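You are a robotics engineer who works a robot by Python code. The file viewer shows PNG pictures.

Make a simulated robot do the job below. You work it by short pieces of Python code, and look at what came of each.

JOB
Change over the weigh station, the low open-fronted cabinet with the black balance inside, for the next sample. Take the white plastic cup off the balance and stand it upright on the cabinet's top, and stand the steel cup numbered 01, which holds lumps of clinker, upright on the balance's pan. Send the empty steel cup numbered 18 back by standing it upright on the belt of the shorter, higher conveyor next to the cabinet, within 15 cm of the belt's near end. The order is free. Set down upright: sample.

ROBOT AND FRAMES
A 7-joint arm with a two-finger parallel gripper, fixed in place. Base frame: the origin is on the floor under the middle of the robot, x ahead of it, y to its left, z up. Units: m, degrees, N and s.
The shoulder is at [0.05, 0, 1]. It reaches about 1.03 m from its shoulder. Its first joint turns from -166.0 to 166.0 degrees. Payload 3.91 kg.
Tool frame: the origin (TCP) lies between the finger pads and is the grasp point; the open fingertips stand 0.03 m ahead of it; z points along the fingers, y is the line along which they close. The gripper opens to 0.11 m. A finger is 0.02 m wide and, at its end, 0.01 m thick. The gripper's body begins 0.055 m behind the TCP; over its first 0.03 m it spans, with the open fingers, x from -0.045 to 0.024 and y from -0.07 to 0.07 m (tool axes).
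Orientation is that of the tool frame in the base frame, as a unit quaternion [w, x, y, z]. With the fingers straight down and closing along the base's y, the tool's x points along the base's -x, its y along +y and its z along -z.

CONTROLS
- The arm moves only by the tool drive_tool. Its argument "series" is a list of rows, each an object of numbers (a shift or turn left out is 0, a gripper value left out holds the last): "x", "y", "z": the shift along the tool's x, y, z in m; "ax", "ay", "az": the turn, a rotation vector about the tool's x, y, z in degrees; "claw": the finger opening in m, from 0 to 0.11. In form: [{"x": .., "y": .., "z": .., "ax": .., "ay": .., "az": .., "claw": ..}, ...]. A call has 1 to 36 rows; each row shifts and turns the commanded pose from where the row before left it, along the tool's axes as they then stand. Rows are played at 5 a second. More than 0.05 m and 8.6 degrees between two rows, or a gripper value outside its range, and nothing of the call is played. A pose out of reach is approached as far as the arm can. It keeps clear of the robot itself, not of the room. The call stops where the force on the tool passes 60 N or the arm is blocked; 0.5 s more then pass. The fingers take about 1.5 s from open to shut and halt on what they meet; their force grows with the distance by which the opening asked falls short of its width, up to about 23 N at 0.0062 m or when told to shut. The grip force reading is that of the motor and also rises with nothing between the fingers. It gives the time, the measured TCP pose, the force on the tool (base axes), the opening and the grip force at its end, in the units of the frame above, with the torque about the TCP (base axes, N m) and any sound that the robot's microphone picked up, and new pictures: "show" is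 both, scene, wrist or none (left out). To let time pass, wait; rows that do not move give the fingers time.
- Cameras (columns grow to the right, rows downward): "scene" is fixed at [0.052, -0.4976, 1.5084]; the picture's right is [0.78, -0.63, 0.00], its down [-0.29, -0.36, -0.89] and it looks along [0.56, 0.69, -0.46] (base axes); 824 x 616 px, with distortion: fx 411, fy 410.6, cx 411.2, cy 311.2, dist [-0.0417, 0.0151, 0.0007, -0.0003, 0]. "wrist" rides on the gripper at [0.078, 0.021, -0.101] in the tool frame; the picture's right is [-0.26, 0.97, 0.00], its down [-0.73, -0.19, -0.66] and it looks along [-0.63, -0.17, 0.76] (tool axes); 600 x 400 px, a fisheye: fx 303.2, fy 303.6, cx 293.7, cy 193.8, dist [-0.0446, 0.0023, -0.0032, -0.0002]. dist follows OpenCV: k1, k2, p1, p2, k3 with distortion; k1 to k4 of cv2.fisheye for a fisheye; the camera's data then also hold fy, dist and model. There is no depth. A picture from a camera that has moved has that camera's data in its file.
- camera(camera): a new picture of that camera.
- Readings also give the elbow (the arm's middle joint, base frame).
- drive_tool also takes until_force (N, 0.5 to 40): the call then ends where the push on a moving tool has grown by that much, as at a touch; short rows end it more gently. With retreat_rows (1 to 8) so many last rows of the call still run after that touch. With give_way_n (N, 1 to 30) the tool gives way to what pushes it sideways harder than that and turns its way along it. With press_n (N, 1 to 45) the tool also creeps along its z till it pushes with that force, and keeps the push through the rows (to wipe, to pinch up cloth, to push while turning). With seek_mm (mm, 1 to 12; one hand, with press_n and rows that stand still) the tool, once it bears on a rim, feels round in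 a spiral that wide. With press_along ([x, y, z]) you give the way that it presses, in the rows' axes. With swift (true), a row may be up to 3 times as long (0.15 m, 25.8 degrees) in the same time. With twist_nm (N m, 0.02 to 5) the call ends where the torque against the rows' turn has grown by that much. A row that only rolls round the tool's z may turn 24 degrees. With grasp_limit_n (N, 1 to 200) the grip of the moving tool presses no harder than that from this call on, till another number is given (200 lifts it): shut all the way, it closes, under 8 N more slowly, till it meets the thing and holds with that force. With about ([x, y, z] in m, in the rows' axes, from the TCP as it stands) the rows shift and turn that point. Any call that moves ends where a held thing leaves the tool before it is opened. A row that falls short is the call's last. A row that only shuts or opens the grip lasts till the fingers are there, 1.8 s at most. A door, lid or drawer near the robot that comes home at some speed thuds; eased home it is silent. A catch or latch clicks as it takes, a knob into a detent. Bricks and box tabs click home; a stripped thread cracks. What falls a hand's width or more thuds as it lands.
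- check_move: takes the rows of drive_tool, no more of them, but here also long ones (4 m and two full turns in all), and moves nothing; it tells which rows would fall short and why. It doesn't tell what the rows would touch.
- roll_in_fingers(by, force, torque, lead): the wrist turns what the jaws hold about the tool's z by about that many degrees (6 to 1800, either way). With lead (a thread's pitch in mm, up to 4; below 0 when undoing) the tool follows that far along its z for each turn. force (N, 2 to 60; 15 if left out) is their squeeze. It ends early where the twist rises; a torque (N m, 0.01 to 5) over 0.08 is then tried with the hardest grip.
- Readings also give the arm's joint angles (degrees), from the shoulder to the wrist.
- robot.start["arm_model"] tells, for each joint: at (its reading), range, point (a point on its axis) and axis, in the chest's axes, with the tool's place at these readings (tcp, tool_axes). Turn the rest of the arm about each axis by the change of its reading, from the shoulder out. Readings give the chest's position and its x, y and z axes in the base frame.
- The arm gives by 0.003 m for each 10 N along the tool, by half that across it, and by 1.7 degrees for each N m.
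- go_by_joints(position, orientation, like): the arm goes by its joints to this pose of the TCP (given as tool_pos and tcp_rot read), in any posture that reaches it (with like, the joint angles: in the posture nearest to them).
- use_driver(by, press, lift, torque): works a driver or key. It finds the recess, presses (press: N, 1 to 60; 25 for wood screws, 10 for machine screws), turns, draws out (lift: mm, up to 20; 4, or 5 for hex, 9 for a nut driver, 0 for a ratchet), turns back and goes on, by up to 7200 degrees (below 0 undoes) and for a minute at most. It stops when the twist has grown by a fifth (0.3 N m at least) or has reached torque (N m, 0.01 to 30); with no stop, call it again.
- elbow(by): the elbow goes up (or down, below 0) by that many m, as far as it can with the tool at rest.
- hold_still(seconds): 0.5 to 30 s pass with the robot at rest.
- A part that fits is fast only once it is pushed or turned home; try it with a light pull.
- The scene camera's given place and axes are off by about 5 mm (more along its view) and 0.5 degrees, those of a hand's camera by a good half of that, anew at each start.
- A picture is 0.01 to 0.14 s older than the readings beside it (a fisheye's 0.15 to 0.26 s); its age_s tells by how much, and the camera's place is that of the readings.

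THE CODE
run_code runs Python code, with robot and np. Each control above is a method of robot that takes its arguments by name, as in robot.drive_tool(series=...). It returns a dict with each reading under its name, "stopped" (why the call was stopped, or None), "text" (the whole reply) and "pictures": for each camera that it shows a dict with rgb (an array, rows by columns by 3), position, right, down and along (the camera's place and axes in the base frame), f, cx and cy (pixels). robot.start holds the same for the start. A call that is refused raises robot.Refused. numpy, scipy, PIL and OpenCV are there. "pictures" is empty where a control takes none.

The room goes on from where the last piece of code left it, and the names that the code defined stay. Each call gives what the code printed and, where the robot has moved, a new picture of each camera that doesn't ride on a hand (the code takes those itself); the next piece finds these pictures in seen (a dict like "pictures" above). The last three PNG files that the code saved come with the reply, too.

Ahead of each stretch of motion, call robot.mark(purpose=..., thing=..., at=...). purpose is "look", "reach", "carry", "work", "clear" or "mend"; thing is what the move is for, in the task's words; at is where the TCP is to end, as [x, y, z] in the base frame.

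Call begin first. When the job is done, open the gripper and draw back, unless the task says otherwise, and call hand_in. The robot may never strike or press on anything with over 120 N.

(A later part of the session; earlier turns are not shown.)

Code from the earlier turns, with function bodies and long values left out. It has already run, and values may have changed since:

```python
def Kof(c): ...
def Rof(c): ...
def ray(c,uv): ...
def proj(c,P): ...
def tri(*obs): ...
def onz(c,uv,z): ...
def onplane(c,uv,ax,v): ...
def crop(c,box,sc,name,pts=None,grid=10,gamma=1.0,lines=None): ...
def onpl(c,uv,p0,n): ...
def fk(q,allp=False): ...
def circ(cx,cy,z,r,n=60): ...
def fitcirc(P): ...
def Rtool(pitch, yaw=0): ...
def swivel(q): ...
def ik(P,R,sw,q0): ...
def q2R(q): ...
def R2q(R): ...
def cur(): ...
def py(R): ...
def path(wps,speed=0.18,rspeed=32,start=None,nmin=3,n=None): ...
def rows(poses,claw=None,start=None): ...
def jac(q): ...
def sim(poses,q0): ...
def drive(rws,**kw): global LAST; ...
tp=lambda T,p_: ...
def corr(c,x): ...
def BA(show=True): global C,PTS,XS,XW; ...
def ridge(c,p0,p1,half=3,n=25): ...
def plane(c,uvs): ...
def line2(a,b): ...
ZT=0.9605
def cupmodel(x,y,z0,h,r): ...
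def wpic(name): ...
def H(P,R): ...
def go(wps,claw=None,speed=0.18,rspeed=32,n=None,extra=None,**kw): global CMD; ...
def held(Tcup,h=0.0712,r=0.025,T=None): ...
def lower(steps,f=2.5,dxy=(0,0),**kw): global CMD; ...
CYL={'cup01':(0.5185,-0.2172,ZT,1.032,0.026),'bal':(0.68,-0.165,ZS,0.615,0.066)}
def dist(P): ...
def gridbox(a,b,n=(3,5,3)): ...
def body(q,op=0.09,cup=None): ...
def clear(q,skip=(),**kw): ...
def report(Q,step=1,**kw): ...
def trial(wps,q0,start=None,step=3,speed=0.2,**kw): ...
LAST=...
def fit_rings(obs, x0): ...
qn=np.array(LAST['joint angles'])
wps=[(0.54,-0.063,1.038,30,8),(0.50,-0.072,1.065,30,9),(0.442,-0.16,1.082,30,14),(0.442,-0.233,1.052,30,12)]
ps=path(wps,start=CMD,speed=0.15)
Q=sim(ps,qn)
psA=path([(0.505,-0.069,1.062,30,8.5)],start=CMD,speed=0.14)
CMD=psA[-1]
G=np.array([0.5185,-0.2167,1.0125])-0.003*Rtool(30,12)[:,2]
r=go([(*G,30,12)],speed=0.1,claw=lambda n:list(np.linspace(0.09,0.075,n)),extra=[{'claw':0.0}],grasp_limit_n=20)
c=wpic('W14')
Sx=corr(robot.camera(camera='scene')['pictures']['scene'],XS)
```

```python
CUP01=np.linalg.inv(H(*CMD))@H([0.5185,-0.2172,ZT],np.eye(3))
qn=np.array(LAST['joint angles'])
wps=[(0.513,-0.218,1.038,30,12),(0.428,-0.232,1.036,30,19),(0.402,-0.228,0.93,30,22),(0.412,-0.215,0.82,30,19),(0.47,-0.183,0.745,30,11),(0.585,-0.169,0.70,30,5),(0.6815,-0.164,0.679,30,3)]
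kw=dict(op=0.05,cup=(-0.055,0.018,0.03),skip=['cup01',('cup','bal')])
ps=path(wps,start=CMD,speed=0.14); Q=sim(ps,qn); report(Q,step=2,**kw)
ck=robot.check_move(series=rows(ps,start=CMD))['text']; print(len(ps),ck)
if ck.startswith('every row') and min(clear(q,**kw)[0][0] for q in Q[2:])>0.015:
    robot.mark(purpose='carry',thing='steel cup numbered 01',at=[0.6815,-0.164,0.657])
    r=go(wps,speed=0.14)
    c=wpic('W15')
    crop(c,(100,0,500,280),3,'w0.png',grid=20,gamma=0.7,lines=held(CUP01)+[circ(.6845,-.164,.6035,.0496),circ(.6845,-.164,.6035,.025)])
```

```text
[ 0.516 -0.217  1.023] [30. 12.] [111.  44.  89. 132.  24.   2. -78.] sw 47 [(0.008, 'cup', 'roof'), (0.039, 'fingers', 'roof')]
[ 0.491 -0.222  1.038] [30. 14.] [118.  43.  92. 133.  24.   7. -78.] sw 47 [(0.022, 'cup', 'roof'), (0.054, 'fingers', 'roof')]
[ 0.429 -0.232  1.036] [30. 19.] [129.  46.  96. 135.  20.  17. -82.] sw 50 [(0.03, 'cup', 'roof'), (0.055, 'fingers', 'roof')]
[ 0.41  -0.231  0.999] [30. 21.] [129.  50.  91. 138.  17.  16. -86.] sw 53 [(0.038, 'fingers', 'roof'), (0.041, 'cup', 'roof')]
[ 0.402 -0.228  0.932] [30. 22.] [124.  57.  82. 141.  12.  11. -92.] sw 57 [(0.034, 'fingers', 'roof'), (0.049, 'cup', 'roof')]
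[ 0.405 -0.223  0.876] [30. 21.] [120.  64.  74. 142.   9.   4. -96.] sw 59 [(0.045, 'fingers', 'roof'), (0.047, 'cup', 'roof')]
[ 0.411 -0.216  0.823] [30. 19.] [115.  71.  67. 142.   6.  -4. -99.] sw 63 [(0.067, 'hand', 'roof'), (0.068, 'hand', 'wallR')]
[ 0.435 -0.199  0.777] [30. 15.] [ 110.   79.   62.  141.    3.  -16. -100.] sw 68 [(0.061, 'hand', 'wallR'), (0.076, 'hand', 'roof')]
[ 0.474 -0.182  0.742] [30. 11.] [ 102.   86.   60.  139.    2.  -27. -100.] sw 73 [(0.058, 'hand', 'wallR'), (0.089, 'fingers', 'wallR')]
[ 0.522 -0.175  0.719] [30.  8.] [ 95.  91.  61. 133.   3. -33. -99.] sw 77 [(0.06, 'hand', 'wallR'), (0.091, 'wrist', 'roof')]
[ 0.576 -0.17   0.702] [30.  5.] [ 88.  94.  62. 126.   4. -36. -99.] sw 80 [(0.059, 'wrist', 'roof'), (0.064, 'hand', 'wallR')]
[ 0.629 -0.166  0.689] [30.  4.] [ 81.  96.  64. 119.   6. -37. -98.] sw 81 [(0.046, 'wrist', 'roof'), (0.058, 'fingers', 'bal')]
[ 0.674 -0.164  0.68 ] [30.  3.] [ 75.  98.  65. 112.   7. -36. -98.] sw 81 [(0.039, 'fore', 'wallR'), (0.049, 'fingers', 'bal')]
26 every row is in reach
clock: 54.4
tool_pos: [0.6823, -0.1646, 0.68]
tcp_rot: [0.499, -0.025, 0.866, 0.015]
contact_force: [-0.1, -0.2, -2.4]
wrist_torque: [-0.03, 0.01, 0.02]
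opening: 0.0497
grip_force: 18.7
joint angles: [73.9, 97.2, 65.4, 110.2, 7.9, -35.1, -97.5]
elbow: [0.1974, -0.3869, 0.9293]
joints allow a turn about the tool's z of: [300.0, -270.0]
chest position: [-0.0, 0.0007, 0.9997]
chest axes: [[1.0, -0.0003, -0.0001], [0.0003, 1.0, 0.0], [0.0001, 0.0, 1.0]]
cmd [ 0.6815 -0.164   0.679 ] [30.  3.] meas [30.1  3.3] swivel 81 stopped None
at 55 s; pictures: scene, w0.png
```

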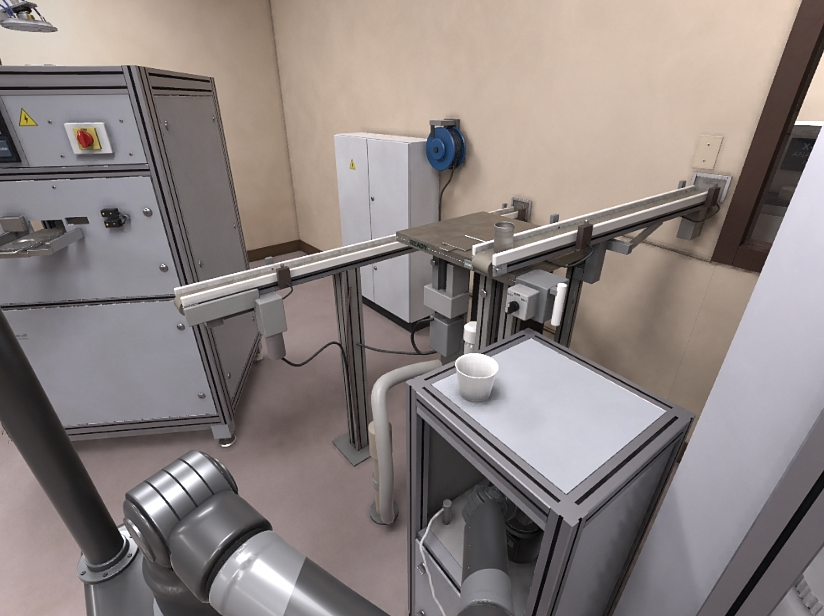

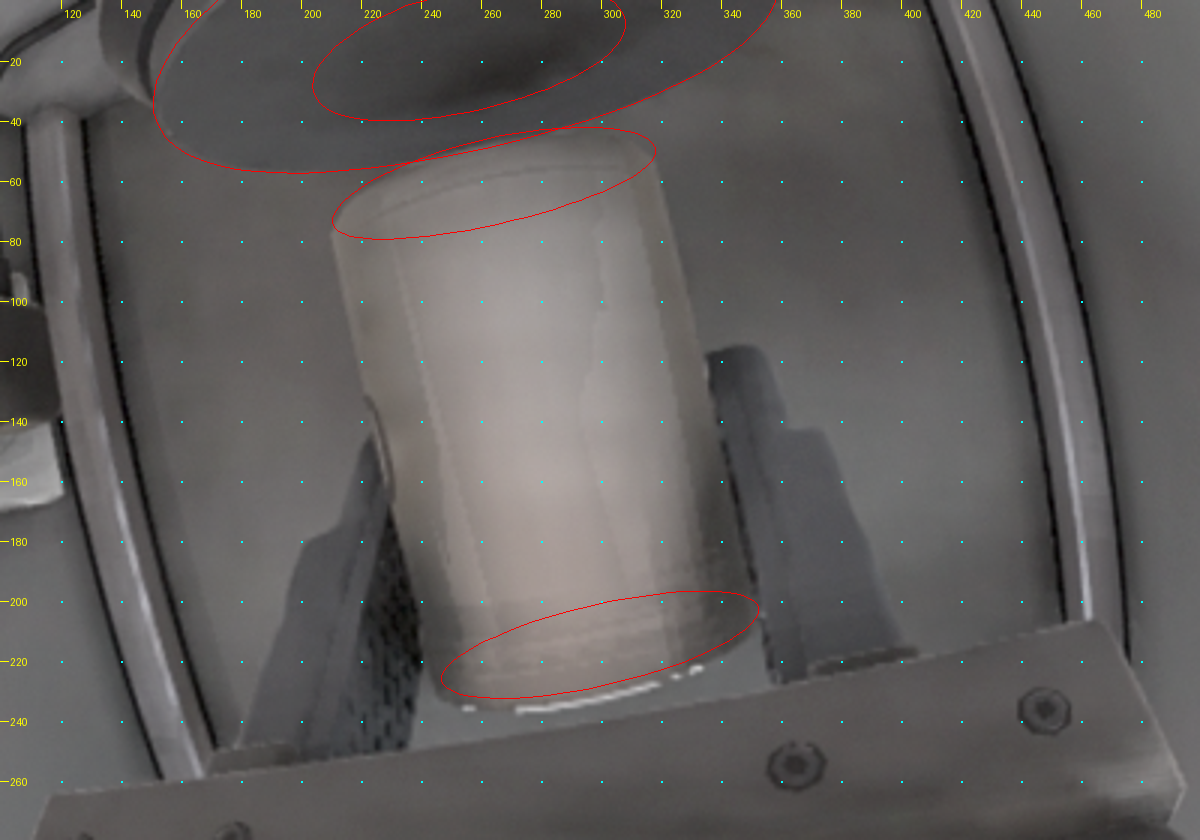

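```python
r=lower([0.0045]*4+[0.0012]*10,f=2.0)
c=wpic('W16')
crop(c,(100,0,500,280),3,'w0.png',grid=20,gamma=0.7,lines=[circ(.6845,-.164,.6035,.0496)])
```

```text
clock: 57.2
tool_pos: [0.6816, -0.165, 0.6576]
tcp_rot: [0.499, -0.025, 0.866, 0.015]
contact_force: [-0.6, 0.1, -3.1]
wrist_torque: [-0.01, -0.01, 0.0]
opening: 0.0498
grip_force: 18.2
joint angles: [74.1, 100.2, 64.7, 108.5, 5.5, -34.5, -98.2]
elbow: [0.1985, -0.3876, 0.9076]
joints allow a turn about the tool's z of: [300.0, -260.0]
chest position: [-0.0, 0.0007, 0.9997]
chest axes: [[1.0, -0.0003, -0.0001], [0.0003, 1.0, 0.0], [0.0001, 0.0, 1.0]]
stopped in row 11: the force on the tool changed by as much as was asked; the commanded pose now lies on the row's line, as far along as the tool got
stopped stopped in row 11: the force on the tool changed by as much as was asked; the commanded pose now lies on the row's line, as far along as the tool got
at 57 s; pictures: scene, w0.png
```

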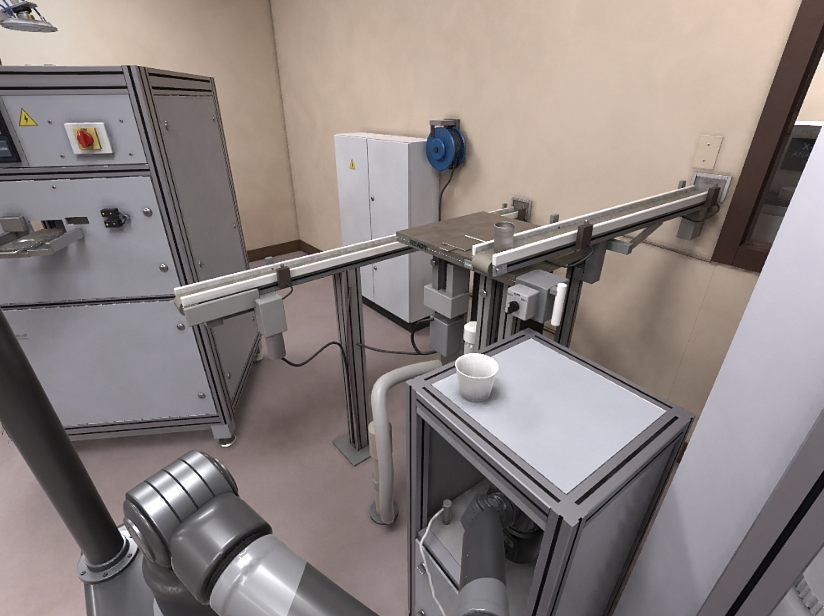

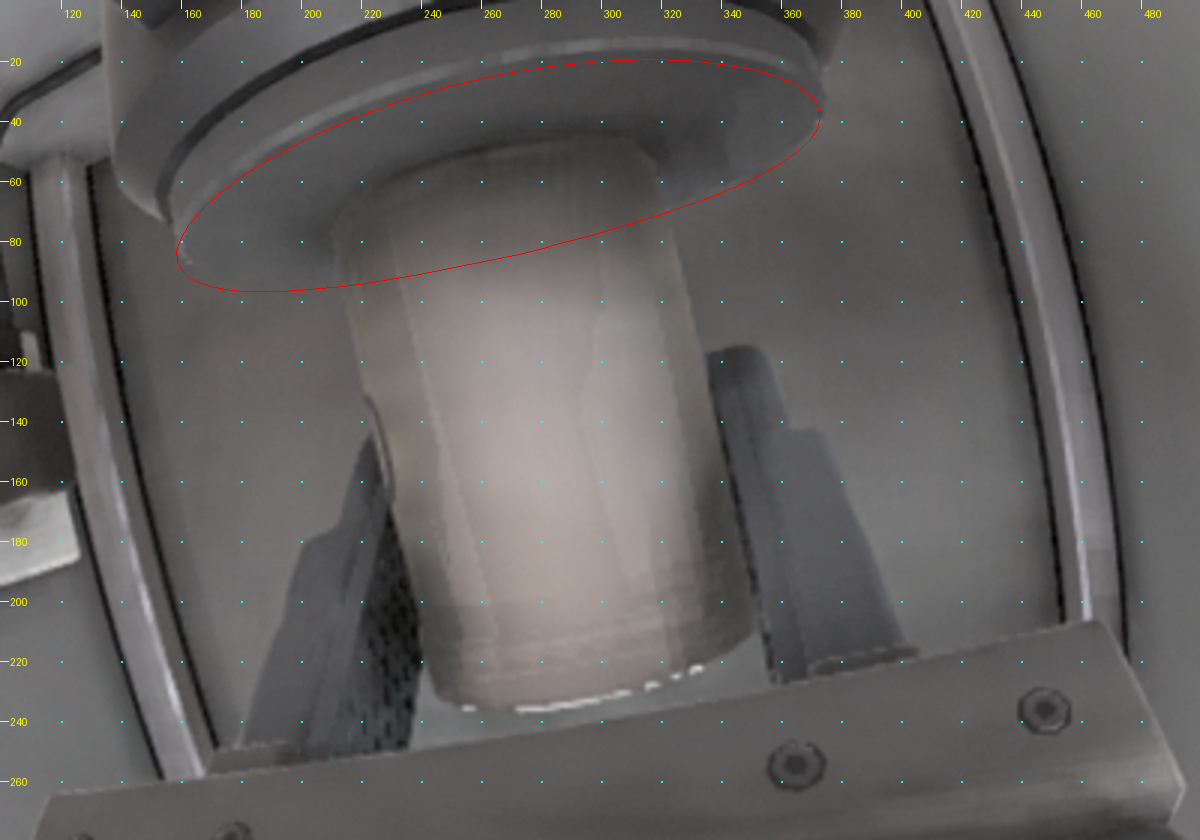

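```python
robot.mark(purpose='clear',thing='steel cup numbered 01',at=[0.42,-0.205,0.775])
P,R=CMD
p0=(P+np.array([0,0,-0.0008]),R)
ps=[p0]+path([(0.60,-0.169,0.69,30,4),(0.48,-0.182,0.738,30,11),(0.42,-0.205,0.775,30,16)],start=p0,speed=0.15)
Q=sim(ps,np.array(LAST['joint angles'])); CYL['cup01']=(.684,-.164,.6035,.675,.026); print(min(clear(q,op=0.095)[0] for q in Q))
rw=rows(ps,start=CMD); rw=[rw[0],{'claw':0.095}]+rw[1:]
r=drive(rw); CMD=ps[-1]
c=wpic('W17')
crop(c,(180,0,380,140),7,'w0.png',grid=20,gamma=0.6,lines=cupmodel(.6845,-.1645,.6035,.0712,.025))
Sx=corr(robot.camera(camera='scene')['pictures']['scene'],XS)
crop(Sx,(400,200,700,600),3,'s0.png',grid=50,gamma=0.8)
crop(Sx,(460,470,580,590),8,'s1.png',grid=0,gamma=0.6)
```

```text
(0.021, 'fingers', 'cup01')
clock: 61.3
tool_pos: [0.4198, -0.2036, 0.7706]
tcp_rot: [0.495, -0.119, 0.858, 0.066]
contact_force: [0.1, -0.3, -0.5]
wrist_torque: [-0.01, 0.03, -0.02]
opening: 0.0953
grip_force: 0.2
joint angles: [111.9, 78.3, 61.0, 141.8, 0.7, -13.7, -99.8]
elbow: [-0.0699, -0.3958, 1.0686]
joints allow a turn about the tool's z of: [350.0, -160.0]
chest position: [-0.0001, 0.0007, 0.9997]
chest axes: [[1.0, -0.0003, 0.0], [0.0003, 1.0, 0.0], [0.0, 0.0, 1.0]]
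at 61 s; pictures: scene, w0.png, s0.png, s1.png
```

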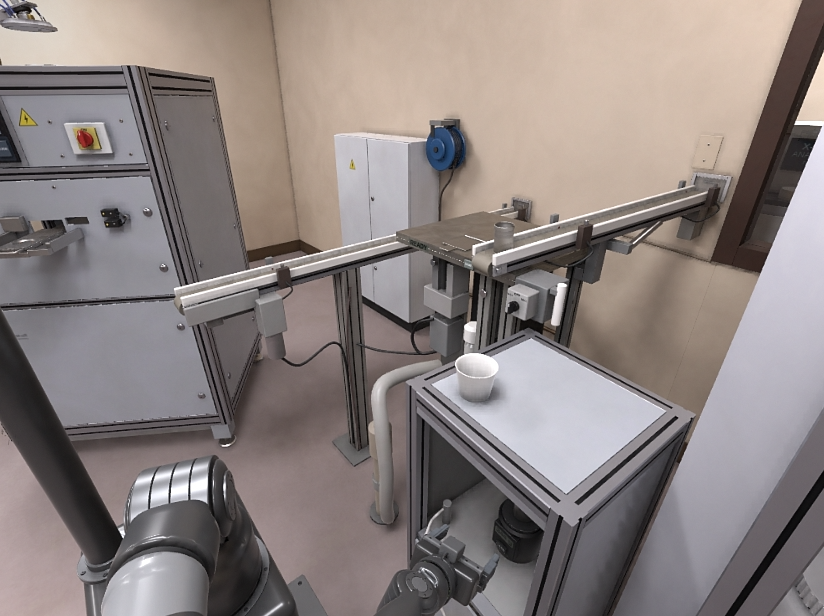

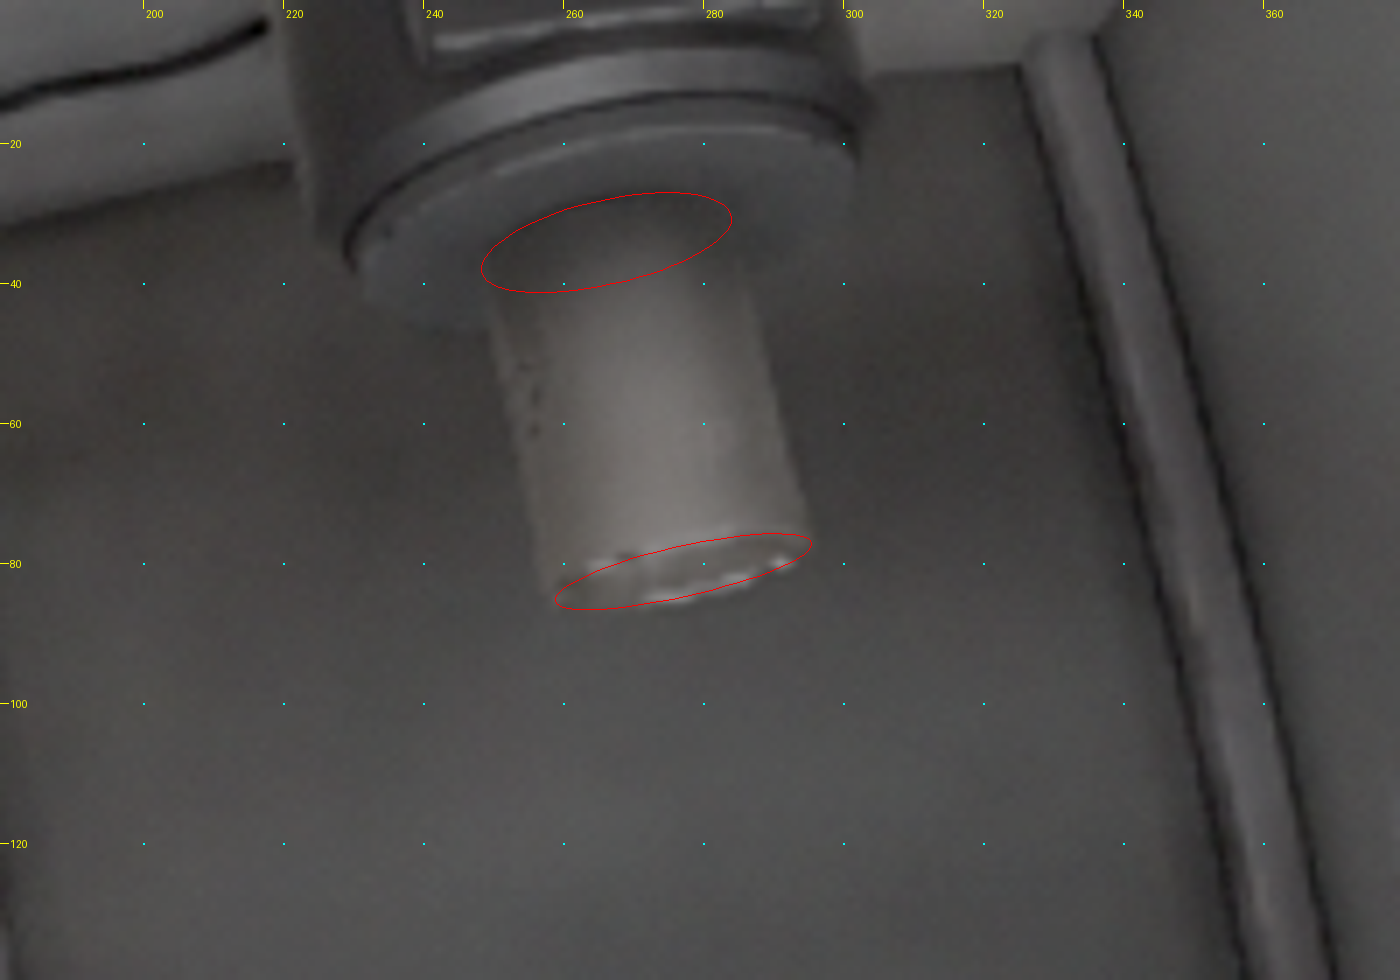

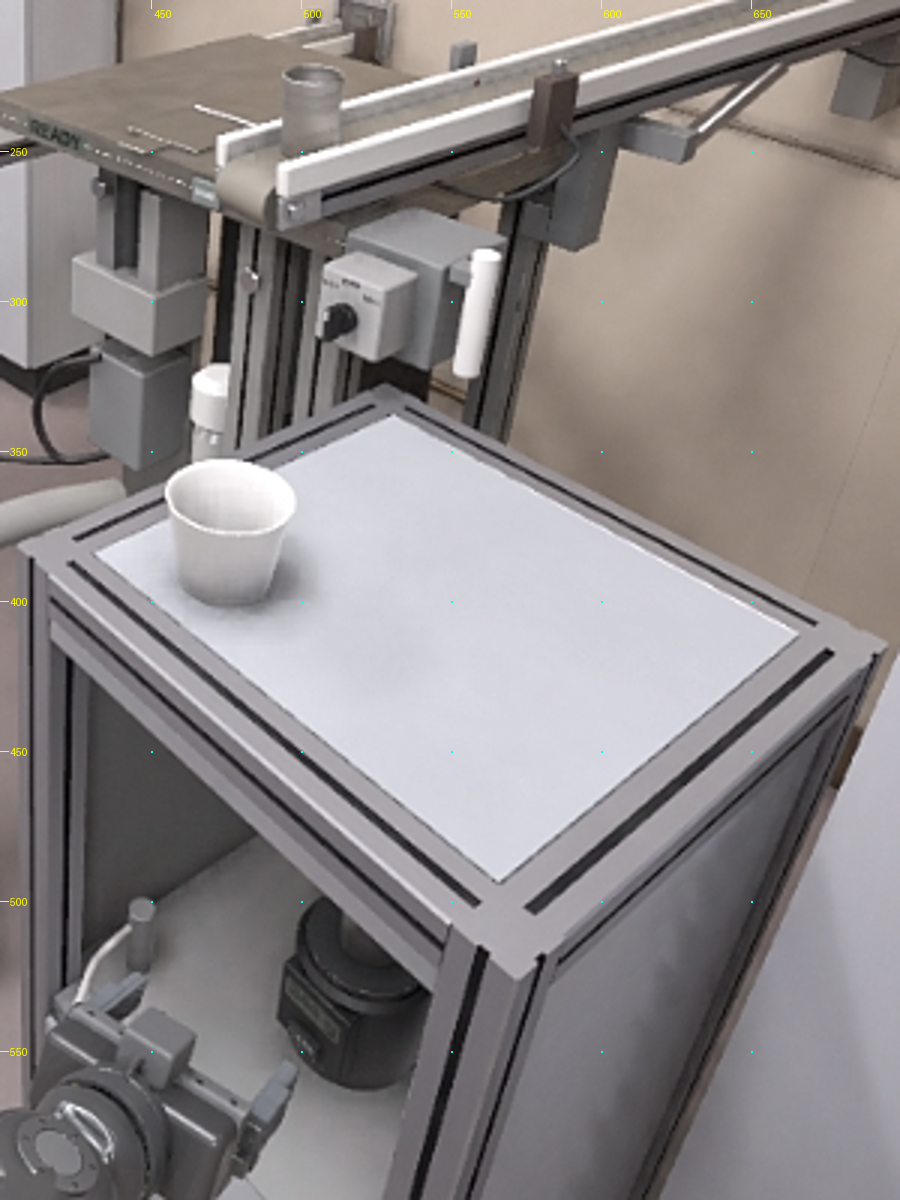

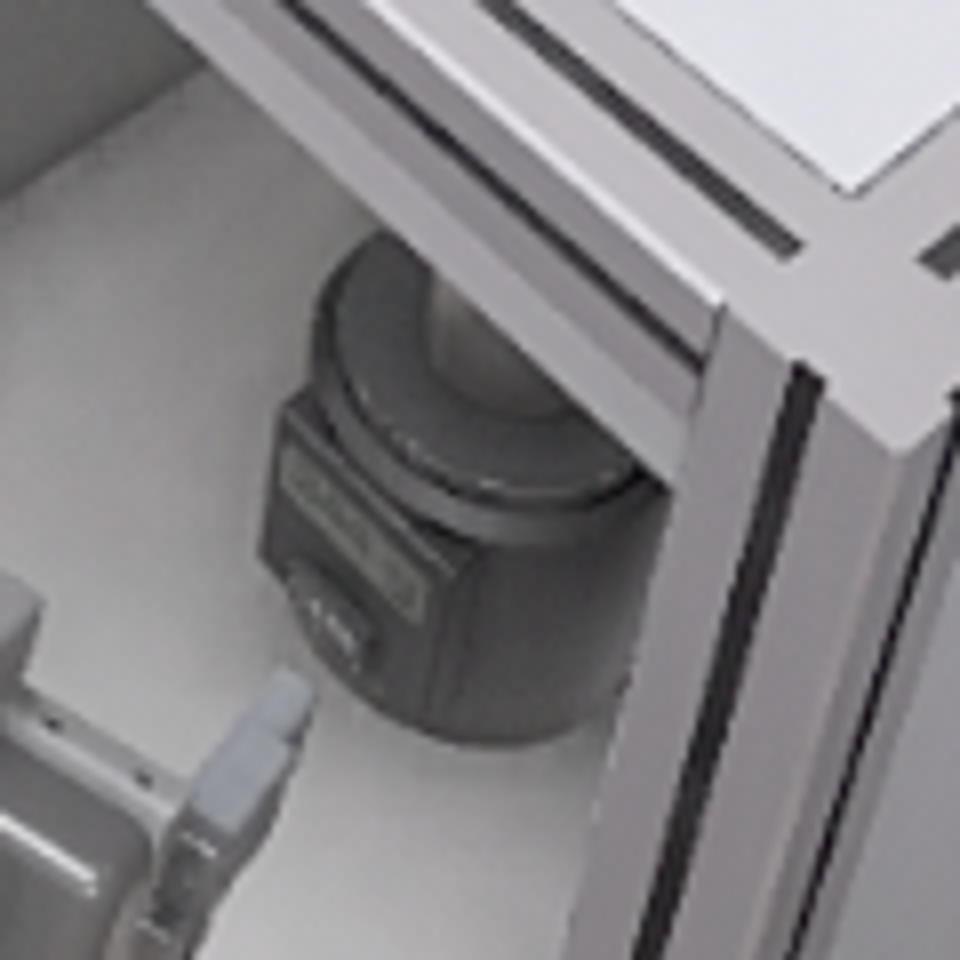

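Request:
hand_in()

```text
Handed in.
```

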